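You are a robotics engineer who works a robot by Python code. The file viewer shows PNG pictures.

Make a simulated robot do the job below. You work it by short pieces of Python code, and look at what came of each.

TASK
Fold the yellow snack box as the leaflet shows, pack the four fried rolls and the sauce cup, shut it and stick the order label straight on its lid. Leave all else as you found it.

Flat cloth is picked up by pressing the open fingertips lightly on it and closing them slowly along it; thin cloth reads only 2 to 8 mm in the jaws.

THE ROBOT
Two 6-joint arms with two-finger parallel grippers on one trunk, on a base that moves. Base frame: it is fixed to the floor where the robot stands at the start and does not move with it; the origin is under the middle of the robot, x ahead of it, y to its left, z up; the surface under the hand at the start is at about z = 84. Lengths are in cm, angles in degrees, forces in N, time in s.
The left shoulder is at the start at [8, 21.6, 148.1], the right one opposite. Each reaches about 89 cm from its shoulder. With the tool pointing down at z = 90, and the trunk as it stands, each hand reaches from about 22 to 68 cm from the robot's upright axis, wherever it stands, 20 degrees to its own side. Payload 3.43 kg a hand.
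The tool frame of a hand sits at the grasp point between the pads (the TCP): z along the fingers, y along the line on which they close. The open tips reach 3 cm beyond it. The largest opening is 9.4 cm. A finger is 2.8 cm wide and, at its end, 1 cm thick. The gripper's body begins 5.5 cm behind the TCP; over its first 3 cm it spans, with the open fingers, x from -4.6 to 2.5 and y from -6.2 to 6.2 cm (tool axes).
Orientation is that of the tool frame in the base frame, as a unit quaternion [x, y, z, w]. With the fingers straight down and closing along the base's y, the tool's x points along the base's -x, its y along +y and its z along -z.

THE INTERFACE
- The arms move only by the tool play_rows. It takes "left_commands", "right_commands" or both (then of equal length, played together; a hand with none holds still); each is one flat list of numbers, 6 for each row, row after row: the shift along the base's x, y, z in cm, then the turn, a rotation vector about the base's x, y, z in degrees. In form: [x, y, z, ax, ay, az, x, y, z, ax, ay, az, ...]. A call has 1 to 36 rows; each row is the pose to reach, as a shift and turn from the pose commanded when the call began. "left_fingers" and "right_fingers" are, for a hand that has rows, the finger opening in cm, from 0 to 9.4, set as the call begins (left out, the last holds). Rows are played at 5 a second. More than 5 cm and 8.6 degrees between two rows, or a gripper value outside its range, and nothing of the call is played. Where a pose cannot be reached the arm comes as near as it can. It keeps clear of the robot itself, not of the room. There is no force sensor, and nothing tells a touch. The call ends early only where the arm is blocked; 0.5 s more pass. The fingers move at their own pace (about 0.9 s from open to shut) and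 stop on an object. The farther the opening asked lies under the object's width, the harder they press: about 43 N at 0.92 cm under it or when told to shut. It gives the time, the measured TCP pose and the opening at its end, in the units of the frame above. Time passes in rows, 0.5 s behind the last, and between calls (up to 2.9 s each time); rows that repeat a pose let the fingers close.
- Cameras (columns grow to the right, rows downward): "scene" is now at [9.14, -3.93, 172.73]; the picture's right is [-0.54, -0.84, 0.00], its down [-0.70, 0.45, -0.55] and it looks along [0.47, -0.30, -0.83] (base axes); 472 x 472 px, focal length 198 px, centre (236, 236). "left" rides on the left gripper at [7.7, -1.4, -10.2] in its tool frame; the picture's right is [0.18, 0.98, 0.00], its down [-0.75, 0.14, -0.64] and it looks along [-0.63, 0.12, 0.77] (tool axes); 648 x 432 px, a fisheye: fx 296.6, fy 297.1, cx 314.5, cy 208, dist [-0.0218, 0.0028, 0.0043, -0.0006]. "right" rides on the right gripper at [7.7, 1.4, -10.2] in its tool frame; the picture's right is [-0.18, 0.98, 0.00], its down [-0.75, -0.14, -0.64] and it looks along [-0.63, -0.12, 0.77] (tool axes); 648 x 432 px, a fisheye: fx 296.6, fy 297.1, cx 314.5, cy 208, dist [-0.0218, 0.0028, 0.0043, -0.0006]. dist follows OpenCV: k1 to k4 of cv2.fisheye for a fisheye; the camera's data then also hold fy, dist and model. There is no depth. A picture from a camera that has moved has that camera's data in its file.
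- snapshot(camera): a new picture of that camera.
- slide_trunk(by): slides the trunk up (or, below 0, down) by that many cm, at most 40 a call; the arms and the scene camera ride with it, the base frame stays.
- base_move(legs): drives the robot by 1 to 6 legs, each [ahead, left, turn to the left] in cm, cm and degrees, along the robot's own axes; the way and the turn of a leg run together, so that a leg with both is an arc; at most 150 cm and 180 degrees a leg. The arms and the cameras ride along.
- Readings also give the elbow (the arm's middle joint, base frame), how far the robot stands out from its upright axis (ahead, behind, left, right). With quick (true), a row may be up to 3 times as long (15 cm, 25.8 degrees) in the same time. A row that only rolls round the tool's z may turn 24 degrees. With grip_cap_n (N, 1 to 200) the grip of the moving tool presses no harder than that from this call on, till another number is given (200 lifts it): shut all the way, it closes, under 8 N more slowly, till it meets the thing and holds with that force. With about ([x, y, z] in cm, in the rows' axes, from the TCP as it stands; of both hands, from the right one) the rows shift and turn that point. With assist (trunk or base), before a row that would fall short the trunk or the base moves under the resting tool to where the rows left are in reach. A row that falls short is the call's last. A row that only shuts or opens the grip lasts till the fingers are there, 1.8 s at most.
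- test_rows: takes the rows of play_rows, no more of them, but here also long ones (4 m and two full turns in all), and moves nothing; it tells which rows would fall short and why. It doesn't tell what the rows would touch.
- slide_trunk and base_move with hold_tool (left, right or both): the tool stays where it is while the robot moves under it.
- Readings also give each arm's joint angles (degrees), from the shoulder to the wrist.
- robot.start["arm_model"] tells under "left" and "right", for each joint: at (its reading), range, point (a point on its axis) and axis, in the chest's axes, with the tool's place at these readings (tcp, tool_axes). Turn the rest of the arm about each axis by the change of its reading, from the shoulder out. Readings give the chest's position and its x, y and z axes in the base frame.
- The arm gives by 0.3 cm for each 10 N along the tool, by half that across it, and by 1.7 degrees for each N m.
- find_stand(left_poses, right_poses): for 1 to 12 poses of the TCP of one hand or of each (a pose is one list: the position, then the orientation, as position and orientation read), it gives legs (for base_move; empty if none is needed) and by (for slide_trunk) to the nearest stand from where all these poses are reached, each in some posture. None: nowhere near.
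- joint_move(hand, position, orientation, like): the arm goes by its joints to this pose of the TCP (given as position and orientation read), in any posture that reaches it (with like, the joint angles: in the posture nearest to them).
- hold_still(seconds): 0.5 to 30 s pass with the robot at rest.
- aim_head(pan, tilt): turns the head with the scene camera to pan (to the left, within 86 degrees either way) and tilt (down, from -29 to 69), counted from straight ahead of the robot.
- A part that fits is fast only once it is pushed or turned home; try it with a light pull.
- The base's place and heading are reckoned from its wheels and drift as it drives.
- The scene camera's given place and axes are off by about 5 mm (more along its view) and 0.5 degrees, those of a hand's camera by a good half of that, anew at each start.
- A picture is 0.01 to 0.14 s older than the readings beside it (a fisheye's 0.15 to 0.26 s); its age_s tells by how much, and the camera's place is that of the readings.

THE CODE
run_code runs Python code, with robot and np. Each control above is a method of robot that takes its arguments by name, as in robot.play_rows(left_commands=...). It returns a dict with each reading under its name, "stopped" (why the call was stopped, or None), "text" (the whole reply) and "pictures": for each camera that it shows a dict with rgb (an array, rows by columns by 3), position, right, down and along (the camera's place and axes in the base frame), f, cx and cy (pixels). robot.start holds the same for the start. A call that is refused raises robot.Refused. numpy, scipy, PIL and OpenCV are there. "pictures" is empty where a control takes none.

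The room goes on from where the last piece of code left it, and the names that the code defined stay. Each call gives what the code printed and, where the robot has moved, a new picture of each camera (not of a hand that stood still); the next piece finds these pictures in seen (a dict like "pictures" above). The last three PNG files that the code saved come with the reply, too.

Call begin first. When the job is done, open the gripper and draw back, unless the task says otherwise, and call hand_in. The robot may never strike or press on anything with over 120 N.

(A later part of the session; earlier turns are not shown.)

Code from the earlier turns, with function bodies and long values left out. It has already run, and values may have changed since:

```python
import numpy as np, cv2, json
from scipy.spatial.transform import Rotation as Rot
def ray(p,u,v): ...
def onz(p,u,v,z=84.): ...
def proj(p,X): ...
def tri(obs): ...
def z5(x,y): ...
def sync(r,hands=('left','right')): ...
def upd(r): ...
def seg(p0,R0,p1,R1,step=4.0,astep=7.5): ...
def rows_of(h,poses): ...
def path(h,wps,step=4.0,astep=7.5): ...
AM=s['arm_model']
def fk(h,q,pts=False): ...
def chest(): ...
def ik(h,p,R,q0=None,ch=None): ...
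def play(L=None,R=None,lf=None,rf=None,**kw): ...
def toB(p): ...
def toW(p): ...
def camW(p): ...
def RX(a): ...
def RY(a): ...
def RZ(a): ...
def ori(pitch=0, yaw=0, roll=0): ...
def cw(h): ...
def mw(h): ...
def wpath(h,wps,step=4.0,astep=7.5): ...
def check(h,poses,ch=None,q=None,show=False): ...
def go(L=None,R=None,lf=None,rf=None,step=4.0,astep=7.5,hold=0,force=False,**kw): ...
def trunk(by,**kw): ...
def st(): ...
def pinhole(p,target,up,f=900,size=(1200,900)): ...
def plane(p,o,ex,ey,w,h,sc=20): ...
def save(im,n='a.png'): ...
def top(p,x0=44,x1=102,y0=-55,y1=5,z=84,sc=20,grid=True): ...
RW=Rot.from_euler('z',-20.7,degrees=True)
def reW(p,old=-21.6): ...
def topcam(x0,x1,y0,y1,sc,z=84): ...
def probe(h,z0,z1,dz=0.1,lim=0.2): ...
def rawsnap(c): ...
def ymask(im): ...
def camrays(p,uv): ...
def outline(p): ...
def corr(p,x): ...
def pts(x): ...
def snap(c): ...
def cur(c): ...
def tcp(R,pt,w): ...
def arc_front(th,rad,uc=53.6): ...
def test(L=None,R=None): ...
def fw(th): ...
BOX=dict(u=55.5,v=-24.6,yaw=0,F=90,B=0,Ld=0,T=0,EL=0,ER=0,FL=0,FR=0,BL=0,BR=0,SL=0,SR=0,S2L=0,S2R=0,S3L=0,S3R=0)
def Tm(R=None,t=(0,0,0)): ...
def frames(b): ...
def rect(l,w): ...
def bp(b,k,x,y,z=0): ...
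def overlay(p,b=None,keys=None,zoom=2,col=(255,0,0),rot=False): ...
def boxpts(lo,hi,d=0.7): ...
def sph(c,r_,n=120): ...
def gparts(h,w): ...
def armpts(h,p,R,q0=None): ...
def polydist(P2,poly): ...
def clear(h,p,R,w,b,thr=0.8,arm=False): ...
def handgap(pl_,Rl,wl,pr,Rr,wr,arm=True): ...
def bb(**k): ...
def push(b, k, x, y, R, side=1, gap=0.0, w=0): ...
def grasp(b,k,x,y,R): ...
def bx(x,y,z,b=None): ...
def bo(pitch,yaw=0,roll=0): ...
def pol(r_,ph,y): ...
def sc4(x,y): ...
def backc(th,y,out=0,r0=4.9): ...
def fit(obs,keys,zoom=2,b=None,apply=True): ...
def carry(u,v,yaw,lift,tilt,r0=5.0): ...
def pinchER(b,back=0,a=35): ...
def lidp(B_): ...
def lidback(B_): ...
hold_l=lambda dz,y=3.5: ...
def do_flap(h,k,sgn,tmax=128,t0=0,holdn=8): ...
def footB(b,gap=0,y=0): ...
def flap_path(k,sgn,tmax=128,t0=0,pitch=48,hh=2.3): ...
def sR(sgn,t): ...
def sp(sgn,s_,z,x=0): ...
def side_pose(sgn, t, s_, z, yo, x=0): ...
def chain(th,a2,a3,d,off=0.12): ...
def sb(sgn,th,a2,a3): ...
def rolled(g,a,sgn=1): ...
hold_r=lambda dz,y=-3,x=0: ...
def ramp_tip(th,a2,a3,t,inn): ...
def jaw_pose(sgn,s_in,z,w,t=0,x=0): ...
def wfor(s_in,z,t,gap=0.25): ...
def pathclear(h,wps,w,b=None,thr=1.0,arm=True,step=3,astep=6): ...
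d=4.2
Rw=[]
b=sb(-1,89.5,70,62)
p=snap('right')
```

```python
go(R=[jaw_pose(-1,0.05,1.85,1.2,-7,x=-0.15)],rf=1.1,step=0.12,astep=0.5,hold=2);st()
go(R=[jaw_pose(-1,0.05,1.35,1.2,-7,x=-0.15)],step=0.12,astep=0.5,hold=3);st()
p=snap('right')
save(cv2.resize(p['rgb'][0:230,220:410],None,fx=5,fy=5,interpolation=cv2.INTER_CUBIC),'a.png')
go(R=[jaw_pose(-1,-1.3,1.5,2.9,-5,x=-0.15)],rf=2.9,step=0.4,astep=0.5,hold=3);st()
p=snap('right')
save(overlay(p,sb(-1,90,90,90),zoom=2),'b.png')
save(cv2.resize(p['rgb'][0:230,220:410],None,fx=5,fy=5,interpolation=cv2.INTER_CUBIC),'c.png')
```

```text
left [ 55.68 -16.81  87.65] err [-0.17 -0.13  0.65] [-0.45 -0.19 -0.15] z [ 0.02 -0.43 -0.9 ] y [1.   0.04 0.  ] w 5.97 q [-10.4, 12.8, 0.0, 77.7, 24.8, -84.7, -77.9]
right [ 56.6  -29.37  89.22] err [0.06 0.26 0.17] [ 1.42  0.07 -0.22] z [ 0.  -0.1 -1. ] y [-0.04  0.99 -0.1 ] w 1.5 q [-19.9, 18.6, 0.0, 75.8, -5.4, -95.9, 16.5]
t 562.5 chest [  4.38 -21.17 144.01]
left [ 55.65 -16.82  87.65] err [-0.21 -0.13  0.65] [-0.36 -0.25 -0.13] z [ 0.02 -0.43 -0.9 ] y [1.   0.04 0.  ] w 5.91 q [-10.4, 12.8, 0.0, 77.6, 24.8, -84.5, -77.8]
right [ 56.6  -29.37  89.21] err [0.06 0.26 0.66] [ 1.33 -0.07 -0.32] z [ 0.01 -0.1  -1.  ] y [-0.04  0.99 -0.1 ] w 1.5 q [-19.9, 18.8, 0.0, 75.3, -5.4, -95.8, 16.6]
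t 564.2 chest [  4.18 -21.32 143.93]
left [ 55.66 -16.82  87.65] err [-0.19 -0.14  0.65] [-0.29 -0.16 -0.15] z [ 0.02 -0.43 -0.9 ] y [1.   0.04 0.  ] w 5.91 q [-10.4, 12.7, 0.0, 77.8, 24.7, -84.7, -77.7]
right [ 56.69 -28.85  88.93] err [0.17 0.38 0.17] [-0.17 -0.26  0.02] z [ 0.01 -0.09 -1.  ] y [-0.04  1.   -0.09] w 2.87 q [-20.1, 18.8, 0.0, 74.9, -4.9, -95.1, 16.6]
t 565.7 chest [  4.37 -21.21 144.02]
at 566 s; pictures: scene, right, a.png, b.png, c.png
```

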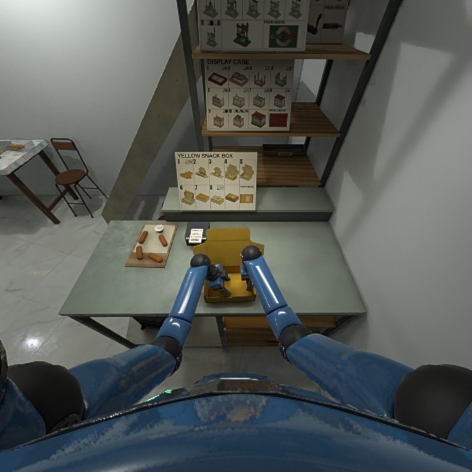

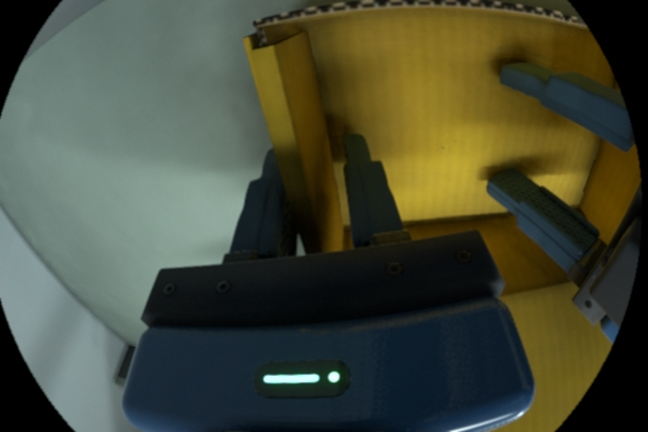

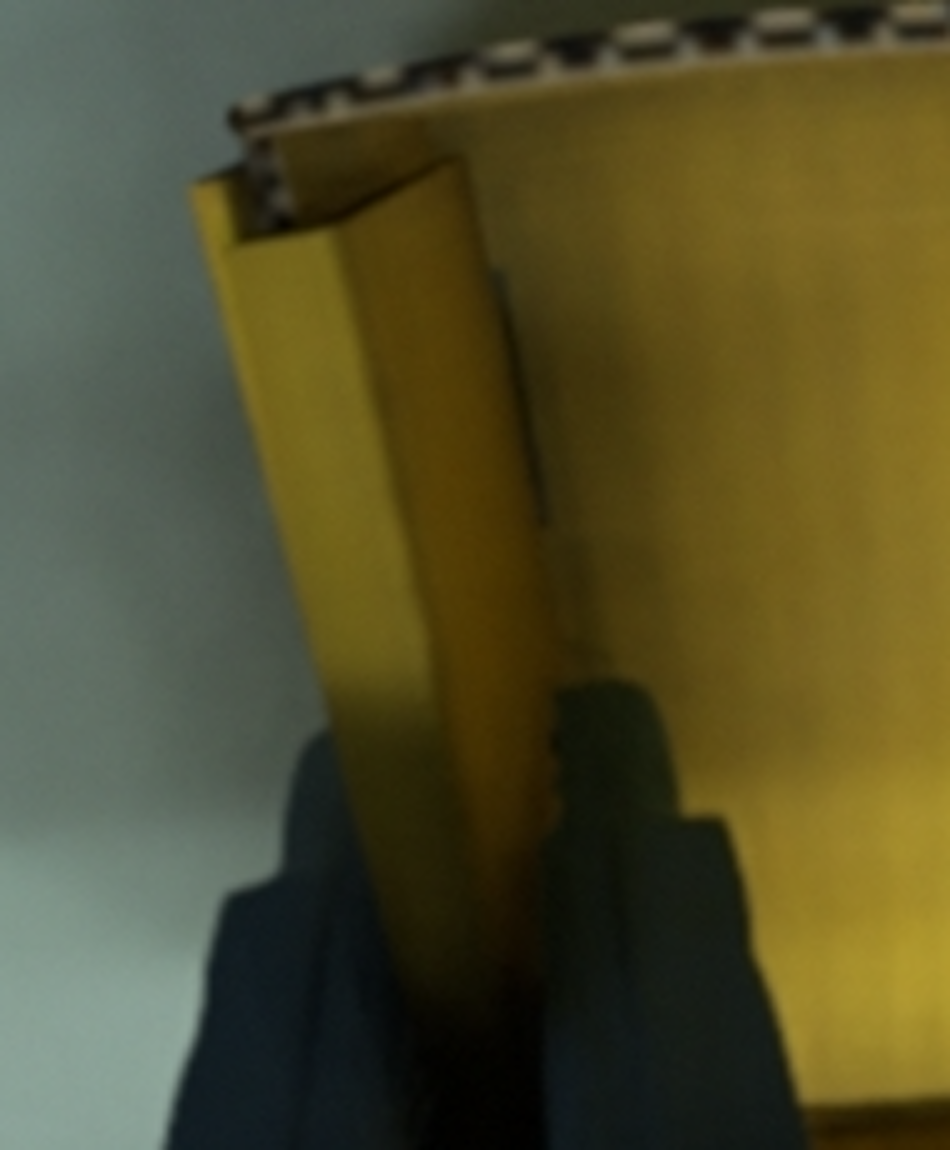

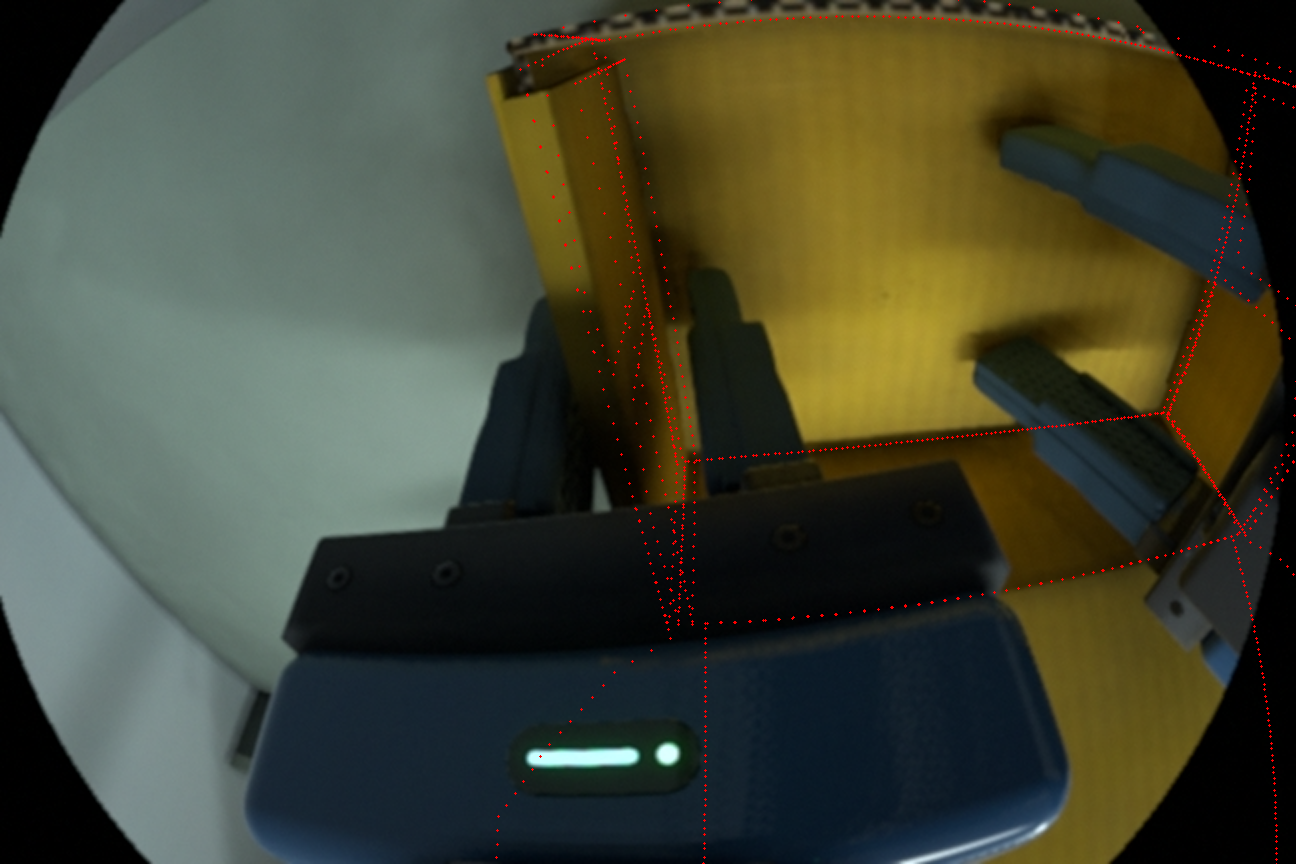

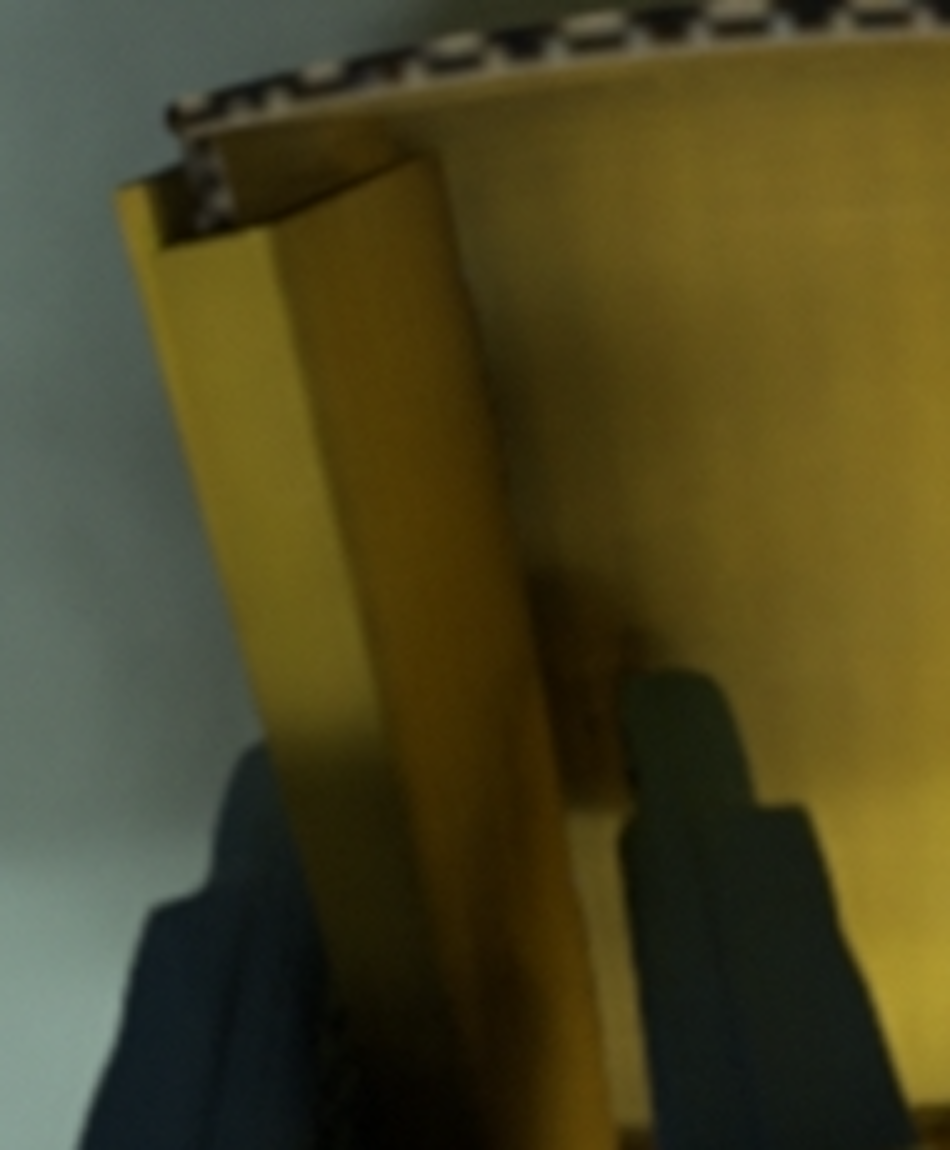

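```python
BOX.update(SR=90,S2R=90,S3R=90);BOX['v']-=0.2
pl_,Rl_=cw('left')
go(R=[jaw_pose(-1,-1.4,4,2.9,0),jaw_pose(-1,-1.4,10,2.9,0)],L=[(pl_+[0,0,3],Rl_),(pl_+[-1,3,12],Rl_)],step=2,astep=3)
st()
pL=snap('left');pR=snap('right');pS=snap('scene')
save(overlay(pL,zoom=2),'a.png');save(overlay(pR,zoom=2),'b.png');save(overlay(pS,zoom=4)[700:1600,500:1500],'c.png')
```

```text
left [ 54.77 -13.78  99.23] err [-0.08 -0.1   0.23] [-0.09 -0.26 -0.03] z [ 0.02 -0.42 -0.91] y [1.   0.04 0.  ] w 5.93 q [-6.7, 11.7, 0.0, 100.2, 25.7, -105.5, -72.0]
right [ 56.63 -29.29  97.36] err [-0.05  0.3   0.21] [ 0.05 -0.22 -0.09] z [ 0.  0. -1.] y [-0.04  1.    0.  ] w 2.87 q [-17.5, 18.6, 0.0, 90.8, 0.0, -109.2, 14.4]
t 568.2 chest [  4.53 -21.12 143.94]
at 568 s; pictures: scene, right, left, a.png, b.png, c.png
```

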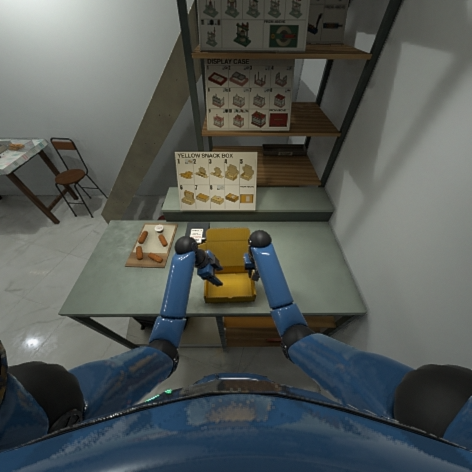

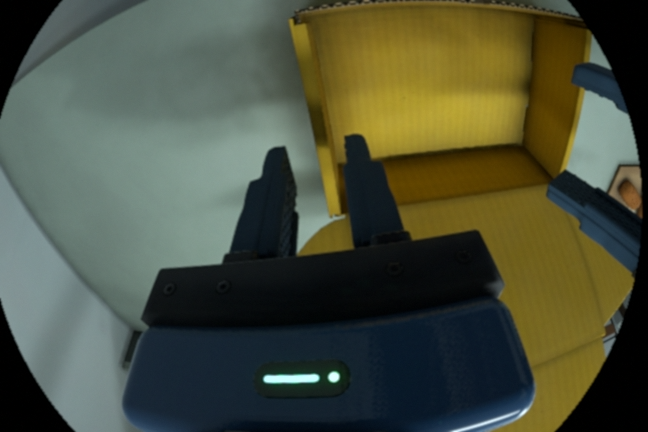

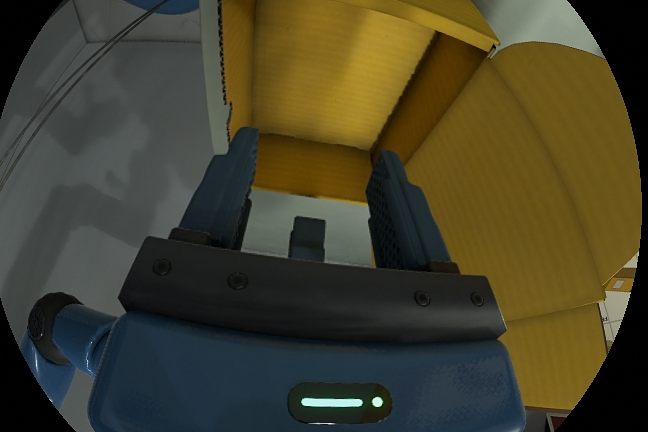

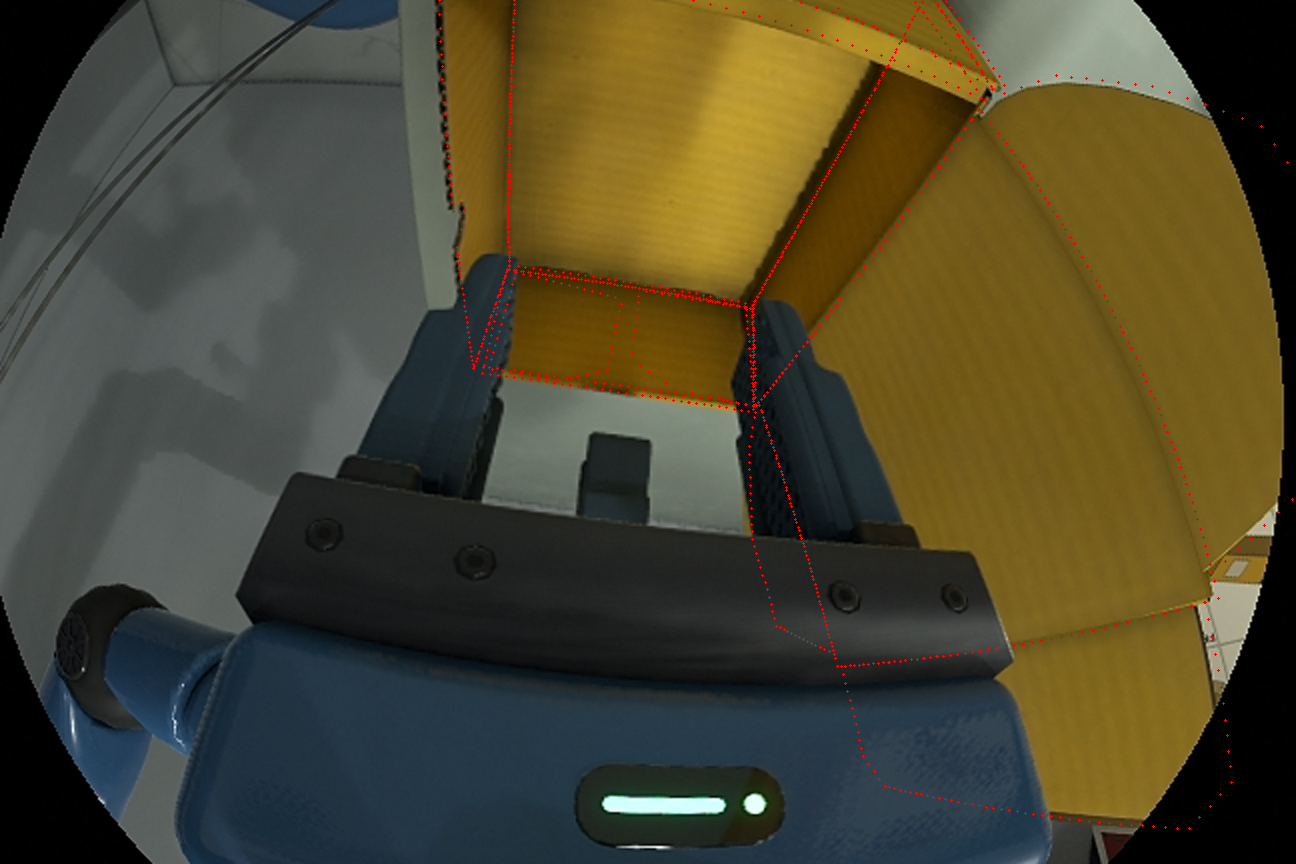

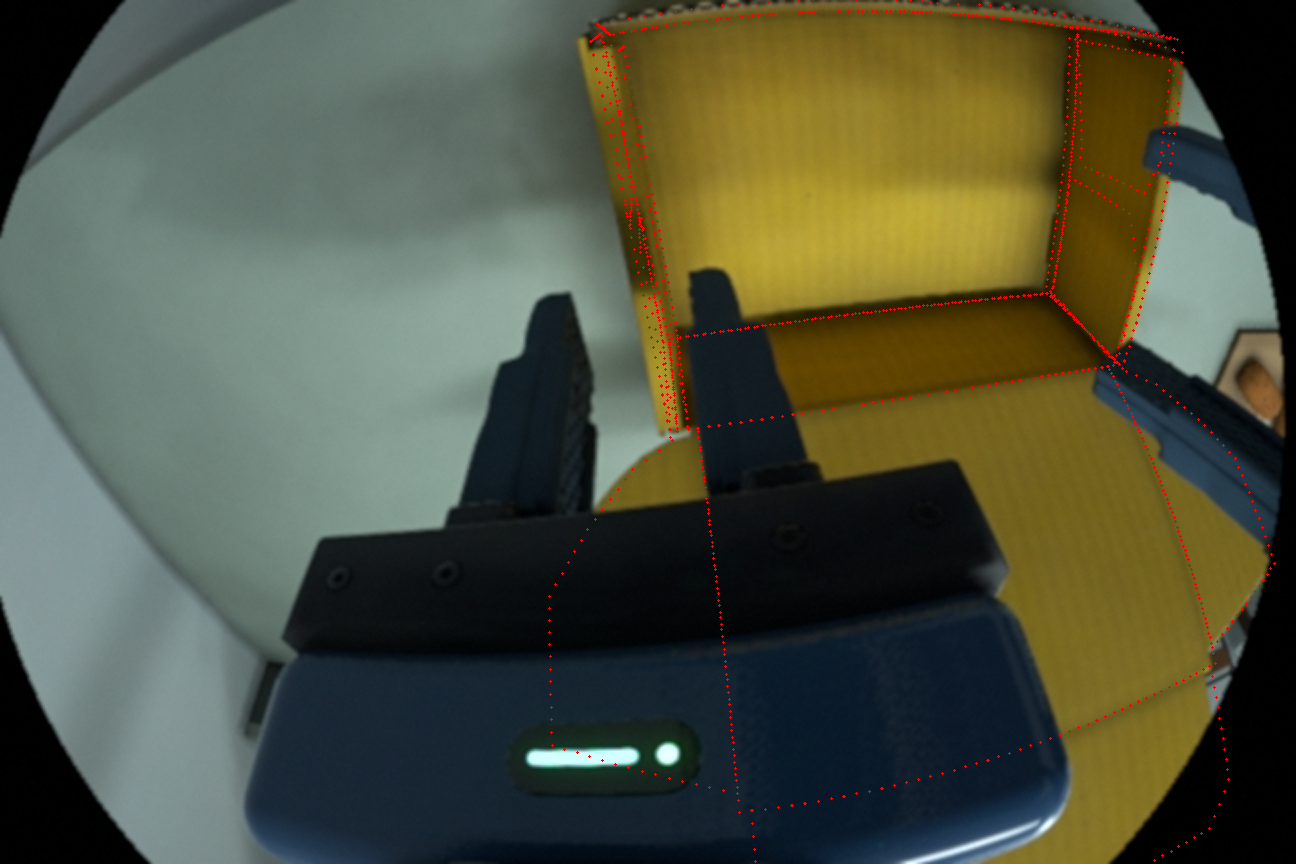

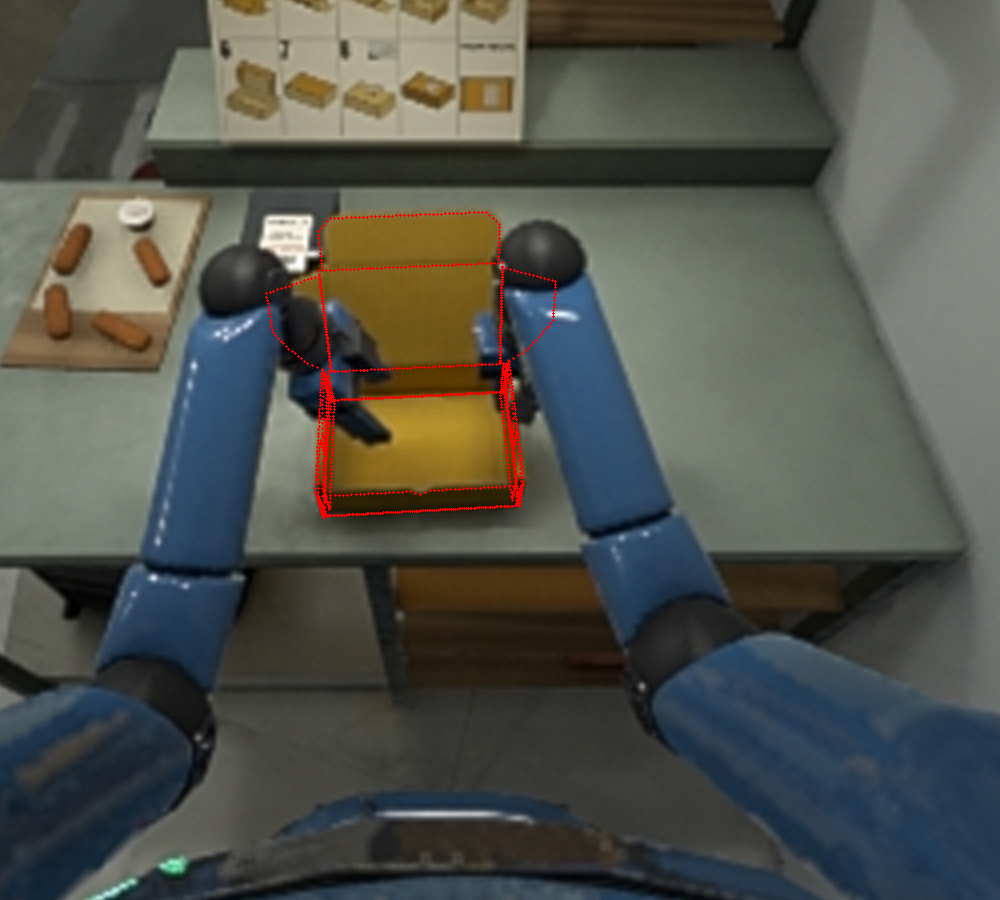

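```python
def pinchE(k,b,a=40,flip=1,back=0,xy=(5.9,10.0)):
    M=frames(b)[k];sg=1 if k=='ER' else -1
    ex,ey,n=M[:3,0],M[:3,1]*sg,M[:3,2];a=np.radians(a)
    z=-(np.cos(a)*ex+np.sin(a)*ey);y=n*flip;x=np.cross(y,z)
    return (bp(b,k,xy[0],sg*xy[1])-back*z,Rot.from_matrix(np.stack([x,y,z],1)))
def wallgrip(sgn,pitch=0,x=0,dz=0):
    R=bo(pitch,0);return (tcp(R,[0,0,3],sp(sgn,-0.22,4.5+dz+1.4*np.sin(np.radians(abs(pitch)))*0,x)),R)
for flip in (1,-1):
  for a in (30,45,60):
    q=None;out=[]
    for t in (0,30,60,90,110):
        b=bb(ER=t);p_,R_=pinchE('ER',b,a,flip);q,e=ik('right',toB(p_),RW*R_,q)
        cl={k:v for k,v in clear('right',p_,R_,0.2,b,thr=1.0,arm=True).items() if not(k[0]=='f' and k.endswith('ER'))}
        out.append((t,q.round().astype(int).tolist(),round(e,2),cl,handgap(*wallgrip(1,0,-2),1,p_,R_,0.2)))
    print(flip,a,'xdir',R_.as_matrix()[:,0].round(2))
    for o in out: print('   ',o)
print(AM['right']['range'])
```

```text
1 30 xdir [-0.72  0.14 -0.68]
    (0, [8, 50, 0, 22, 56, -99, -96], np.float64(0.0), {}, 19.8)
    (30, [7, 20, 0, 82, 52, -90, -56], np.float64(0.0), {}, 18.5)
    (60, [-4, 7, 0, 105, 26, -74, -23], np.float64(0.0), {}, 16.7)
    (90, [-22, 6, 0, 108, -13, -73, 18], np.float64(0.0), {}, 10.5)
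    (110, [-32, 12, 0, 98, -34, -83, 41], np.float64(0.0), {}, 5.3)
1 45 xdir [-0.86  0.21 -0.47]
    (0, [5, 47, 0, 36, 44, -103, -88], np.float64(0.0), {}, 19.8)
    (30, [3, 25, 0, 81, 39, -99, -51], np.float64(0.0), {}, 18.5)
    (60, [-6, 14, 0, 101, 20, -91, -19], np.float64(0.0), {}, 16.2)
    (90, [-20, 13, 0, 103, -8, -91, 15], np.float64(0.0), {}, 10.7)
    (110, [-28, 19, 0, 95, -23, -96, 37], np.float64(0.0), {}, 6.0)
1 60 xdir [-0.94  0.26 -0.23]
    (0, [0, 47, 0, 42, 30, -106, -85], np.float64(0.0), {}, 20.1)
    (30, [-1, 30, 0, 76, 27, -107, -50], np.float64(0.0), {}, 18.7)
    (60, [-8, 22, 0, 93, 14, -104, -18], np.float64(0.0), {}, 15.8)
    (90, [-18, 21, 0, 95, -3, -105, 14], np.float64(0.0), {}, 10.8)
    (110, [-24, 25, 0, 88, -14, -107, 35], np.float64(0.0), {}, 5.8)
-1 30 xdir [ 0.72 -0.14  0.68]
    (0, [8, 50, 0, 22, 56, -99, 84], np.float64(0.0), {}, 19.8)
    (30, [7, 20, 0, 82, 52, -90, 124], np.float64(0.0), {}, 18.5)
    (60, [-4, 7, 0, 105, 26, -74, 157], np.float64(0.0), {}, 16.7)
    (90, [-12, 4, 0, 109, 6, -69, 172], np.float64(6.53), {}, 10.5)
    (110, [-15, 5, 0, 108, -2, -71, 172], np.float64(13.39), {}, 5.3)
-1 45 xdir [ 0.86 -0.21  0.47]
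    (0, [5, 47, 0, 36, 44, -103, 92], np.float64(0.0), {}, 19.8)
    (30, [3, 25, 0, 81, 39, -99, 129], np.float64(0.0), {}, 18.5)
    (60, [-6, 14, 0, 101, 20, -91, 161], np.float64(0.0), {}, 16.2)
    (90, [-13, 12, 0, 104, 3, -88, 172], np.float64(6.96), {}, 10.7)
    (110, [-17, 15, 0, 103, -7, -92, 172], np.float64(13.7), {}, 6.0)
-1 60 xdir [ 0.94 -0.26  0.23]
    (0, [0, 47, 0, 42, 30, -106, 95], np.float64(0.0), {}, 20.1)
    (30, [-1, 30, 0, 76, 27, -107, 130], np.float64(0.0), {}, 18.7)
    (60, [-8, 22, 0, 93, 14, -104, 162], np.float64(0.0), {}, 15.8)
    (90, [-14, 21, 0, 95, 1, -104, 172], np.float64(7.16), {}, 10.8)
    (110, [-17, 23, 0, 94, -9, -107, 172], np.float64(13.86), {}, 7.1)
[[-107.0, 107.0], [-66.0, 124.0], [0.0, 0.0], [2.0, 147.0], [-164.0, 164.0], [-115.0, 115.0], [-172.0, 172.0]]
at 568 s; pictures: none, as the robot has not moved
```

```python
gL=wallgrip(1,0,-2)
Lw=[(bx(-2,8,15),bo(10,-45)),(gL[0]+[0,0,5],gL[1])]
print(pathclear('left',Lw,6,thr=1.5))
pre=pinchE('ER',BOX,45,1,back=6)
Rw=[(bx(0,-20,16),bo(10,20)),(bx(5,-23,20),Rot.from_rotvec(0.6*(pre[1]*bo(10,20).inv()).as_rotvec())*bo(10,20)),pre]
print(pathclear('right',Rw,3,thr=2))
go(L=Lw,R=Rw,lf=3.2,rf=3,step=2.5)
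go(L=[gL],step=1.5)
go(L=[gL],lf=0,hold=7,grip_cap_n=30);st()
pL=snap('left');pR=snap('right')
save(overlay(pL,zoom=2),'a.png');save(overlay(pR,zoom=2),'b.png')
```

```text
{}
{}
left [53.7  -8.52 91.59] err [-0.1  -0.22 -0.06] [ 0.2   0.16 -0.43] z [-0.  0. -1.] y [-0.03  1.    0.  ] w 0.86 q [-11.4, 10.3, 0.0, 92.1, -0.1, -102.7, 14.1]
right [ 68.5  -38.07 104.52] err [0.07 0.06 0.02] [0.21 0.25 0.13] z [-0.25  0.7  -0.67] y [-0.95 -0.04  0.31] w 3.0 q [8.1, 51.5, 0.0, 34.2, 43.2, -107.6, -88.3]
t 575.4 chest [  4.58 -21.21 144.05]
at 575 s; pictures: scene, right, left, a.png, b.png
```

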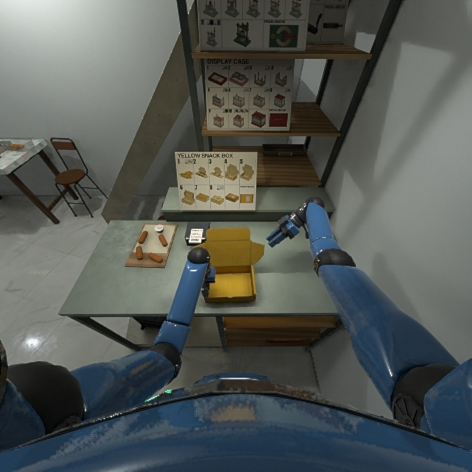

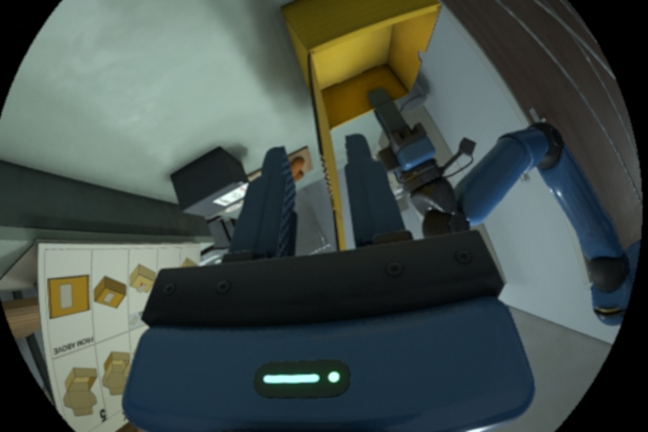

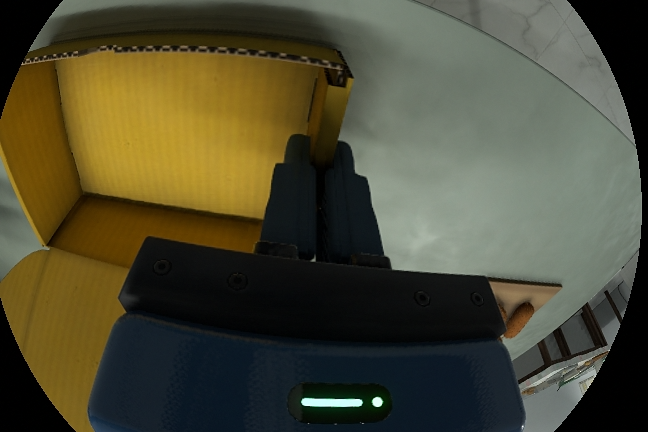

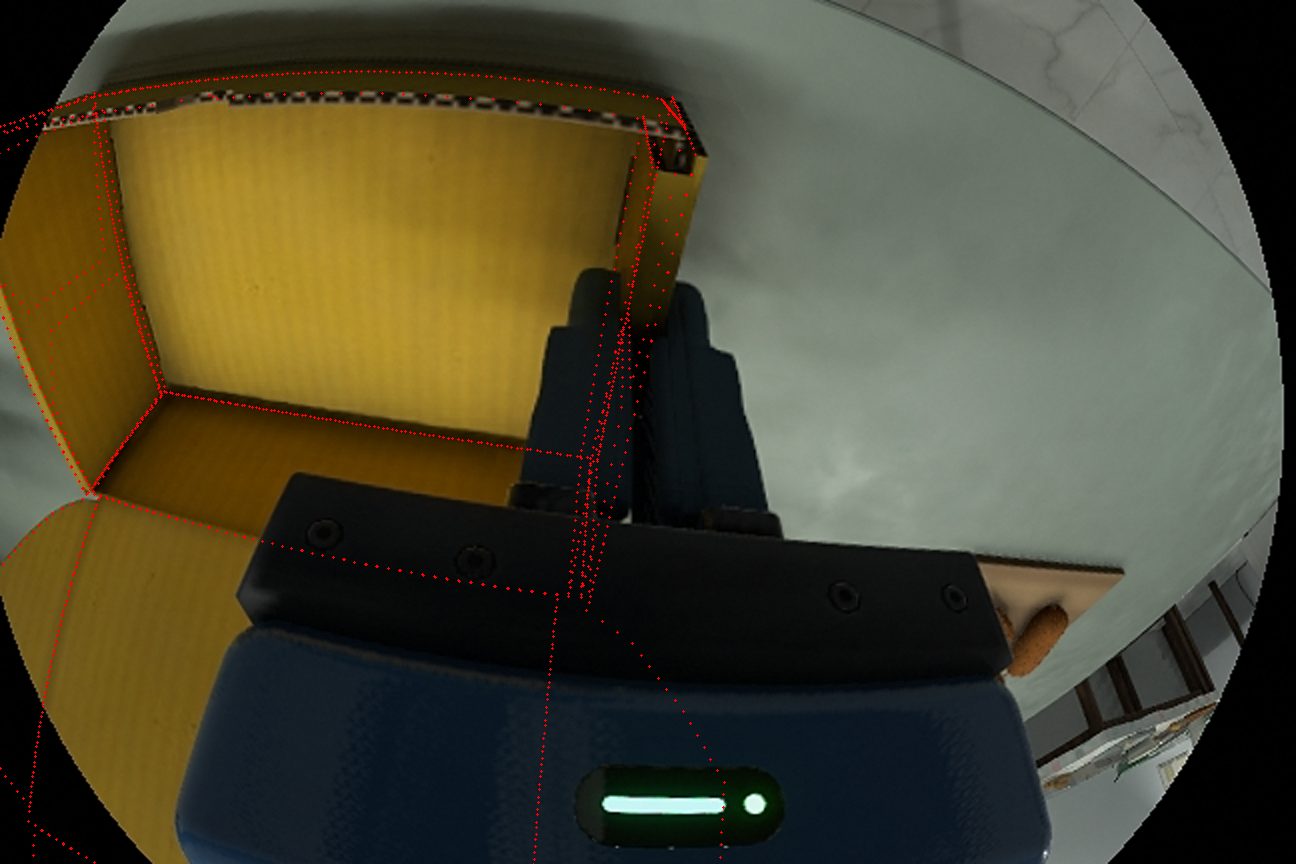

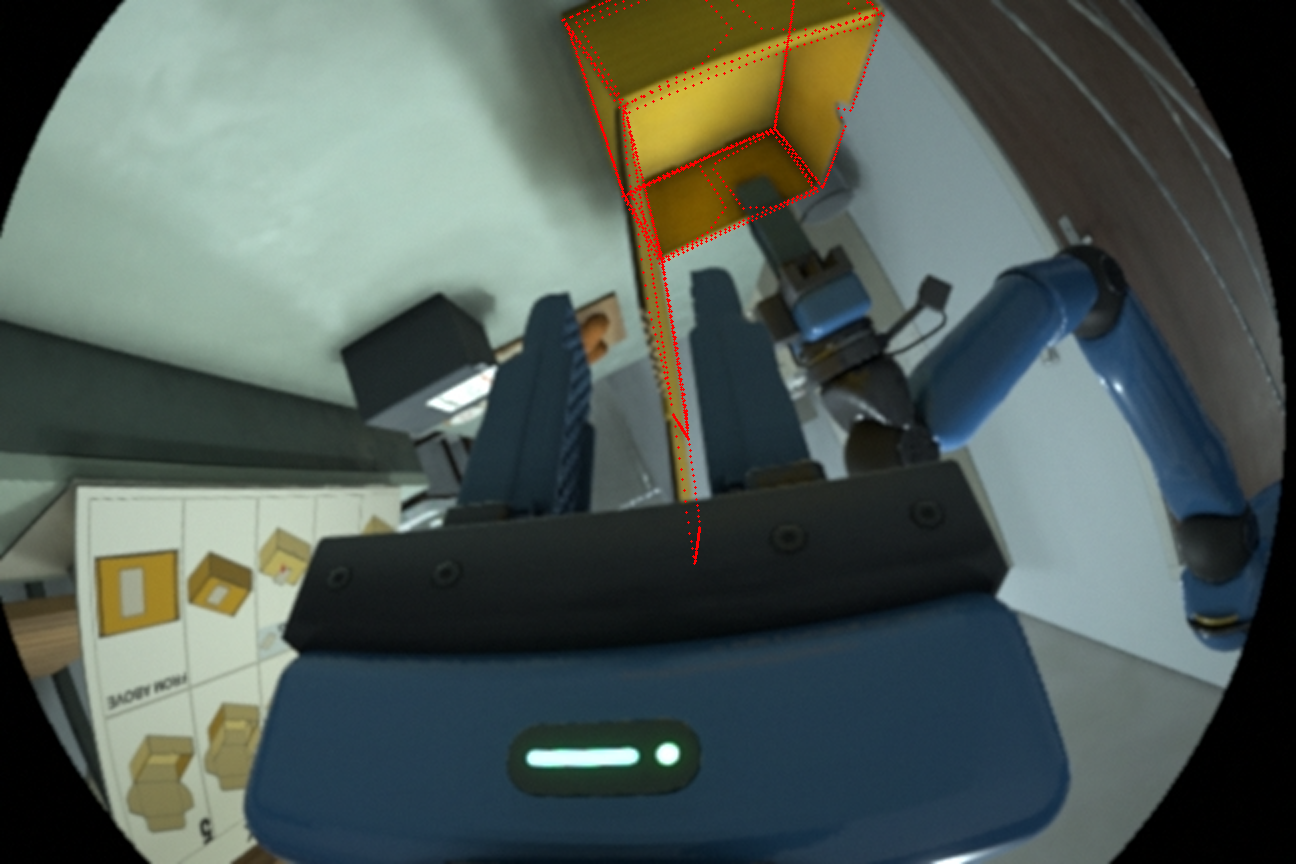

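```python
BOX['Ld']=-19.5
go(R=[pinchE('ER',BOX,45,1,back=0)],step=1.5)
go(R=[cw('right')],rf=0,hold=8,grip_cap_n=20);st()
go(R=[pinchE('ER',bb(ER=t),45,1) for t in range(5,61,5)],step=0.8,astep=5.1);st()
b=bb(ER=60)
save(overlay(snap('left'),b,zoom=2),'a.png');save(overlay(snap('right'),b,zoom=2),'b.png');save(overlay(snap('scene'),b,zoom=4)[700:1600,500:1500],'c.png')
```

```text
left [53.71 -8.53 91.59] err [-0.08 -0.23 -0.06] [ 0.07  0.25 -0.31] z [-0.  0. -1.] y [-0.04  1.    0.  ] w 0.86 q [-11.4, 10.3, 0.0, 92.1, -0.1, -102.6, 14.1]
right [ 67.2  -33.81 100.45] err [0.16 0.13 0.02] [0.09 0.41 0.25] z [-0.26  0.7  -0.67] y [-0.94 -0.04  0.32] w 0.59 q [4.3, 49.0, 0.0, 31.5, 43.4, -101.7, -88.7]
t 580.2 chest [  4.59 -21.21 144.05]
left [53.68 -8.47 91.59] err [-0.11 -0.17 -0.06] [-0.05  0.22  0.03] z [-0. -0. -1.] y [-0.04  1.   -0.  ] w 0.87 q [-11.3, 10.3, 0.0, 92.1, 0.0, -102.6, 14.3]
right [ 62.27 -31.03 102.22] err [0.19 0.16 0.17] [ 0.45 -0.17 -0.  ] z [ 0.34  0.37 -0.86] y [-0.51  0.84  0.16] w 0.59 q [-6.1, 14.6, 0.0, 100.2, 20.0, -91.0, -18.7]
t 583.2 chest [  4.56 -21.24 144.05]
at 583 s; pictures: scene, right, a.png, b.png, c.png
```

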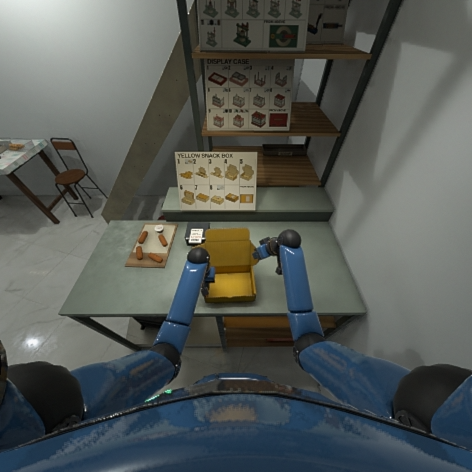

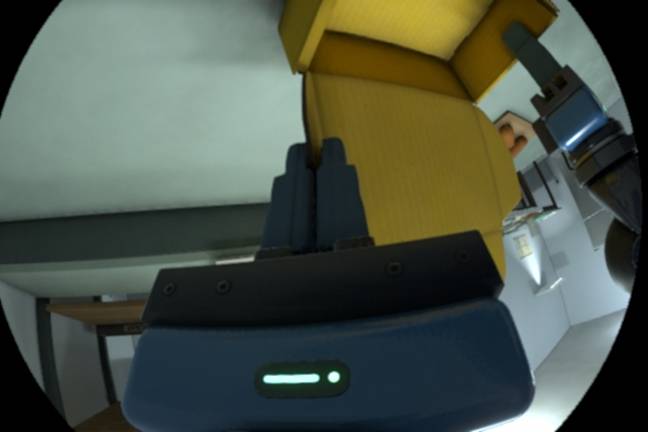

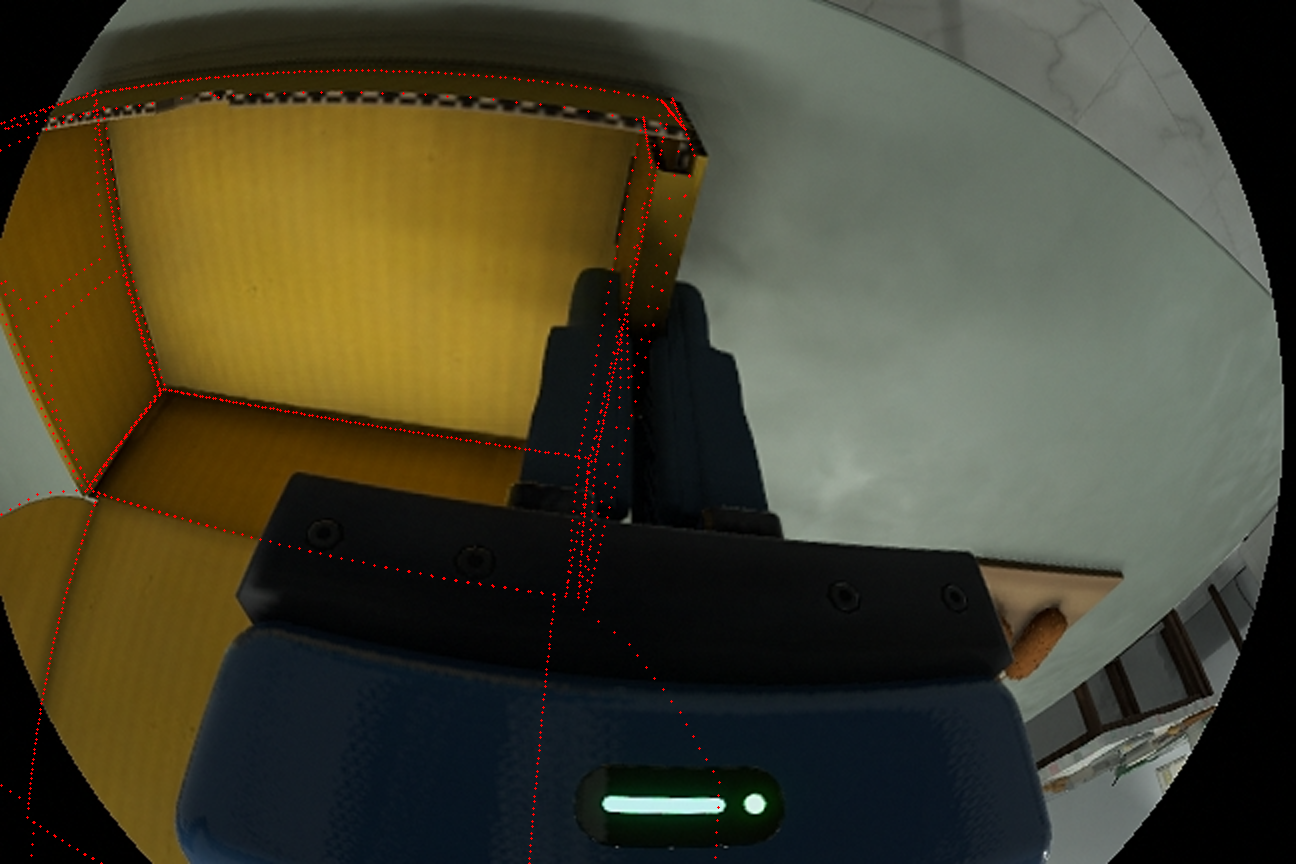

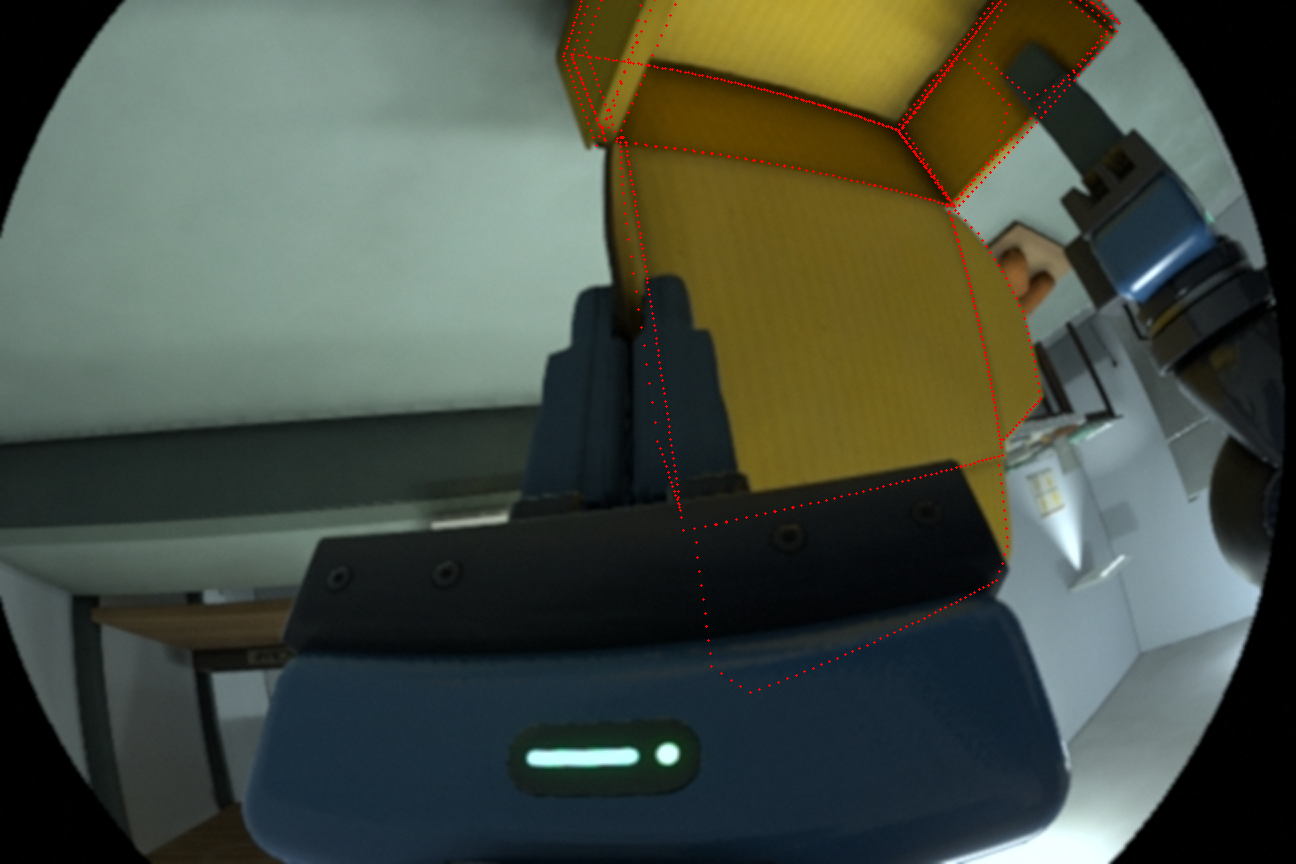

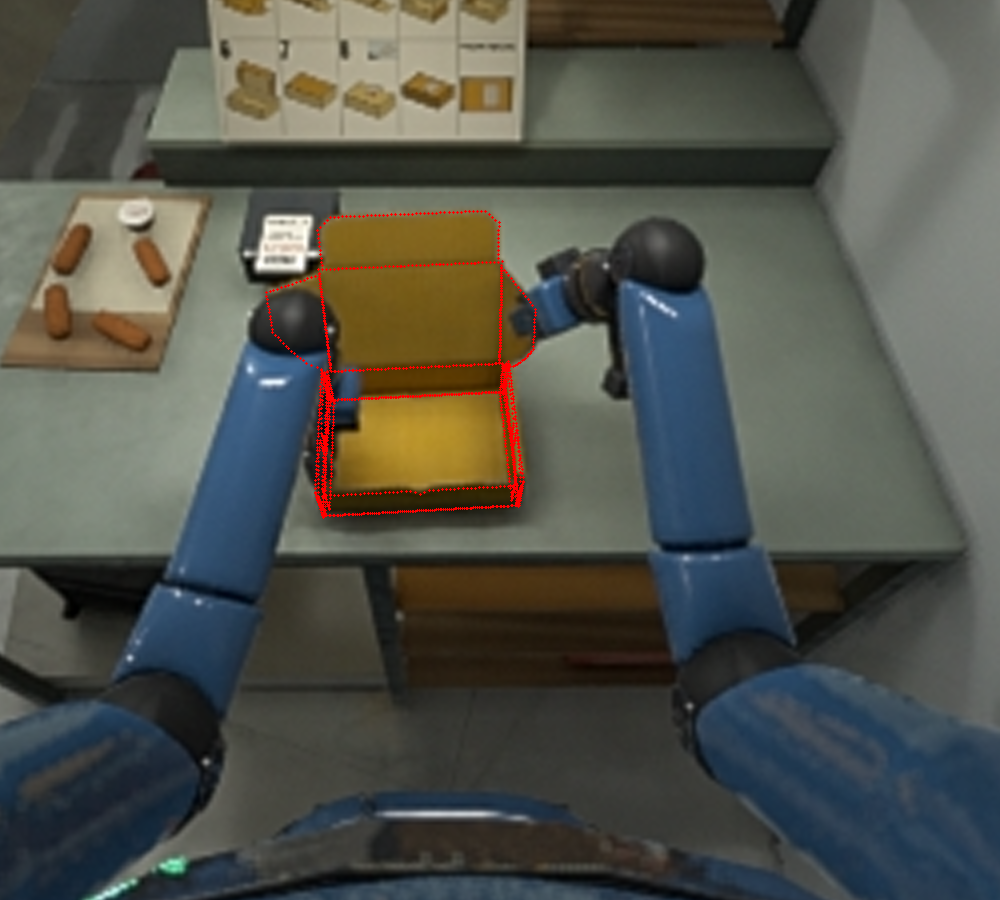

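```python
go(R=[pinchE('ER',bb(ER=t),45,1) for t in list(range(65,111,5))+[114]],step=0.8,astep=5.1,hold=1);st()
save(overlay(snap('right'),bb(ER=114),zoom=2),'a.png')
go(R=[pinchE('ER',bb(ER=t),45,1) for t in (108,100,92,84,76)],step=1,astep=8.1)
go(R=[cw('right')],rf=3.5,hold=2)
go(R=[pinchE('ER',bb(ER=76),45,1,back=5)],step=1.5);st()
b=bb(ER=76)
pR=snap('right')
save(overlay(pR,b,zoom=2),'b.png');save(overlay(snap('scene'),b,zoom=4)[700:1600,500:1500],'c.png')
```

```text
left [53.7  -8.47 91.59] err [-0.1  -0.16 -0.06] [-0.16  0.2   0.14] z [-0. -0. -1.] y [-0.04  1.   -0.  ] w 0.87 q [-11.2, 10.2, 0.0, 92.2, 0.2, -102.6, 14.3]
right [ 61.76 -25.89 102.29] err [ 0.17 -0.04  0.15] [-0.01 -0.38 -0.07] z [ 0.41 -0.27 -0.87] y [ 0.35  0.93 -0.13] w 0.59 q [-29.4, 20.6, 0.0, 92.3, -25.8, -97.5, 40.4]
t 585.8 chest [  4.57 -21.2  144.05]
left [53.71 -8.5  91.59] err [-0.08 -0.2  -0.06] [-0.05  0.22  0.14] z [-0. -0. -1.] y [-0.04  1.   -0.  ] w 0.86 q [-11.3, 10.3, 0.0, 92.1, 0.0, -102.6, 14.4]
right [ 59.73 -30.54 106.85] err [0.39 0.1  0.16] [ 0.23 -0.34 -0.04] z [ 0.42  0.19 -0.89] y [-0.27  0.96  0.08] w 3.52 q [-12.8, 12.8, 0.0, 112.9, 5.8, -98.5, -0.2]
t 589.7 chest [  4.59 -21.31 143.99]
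at 590 s; pictures: scene, right, a.png, b.png, c.png
```

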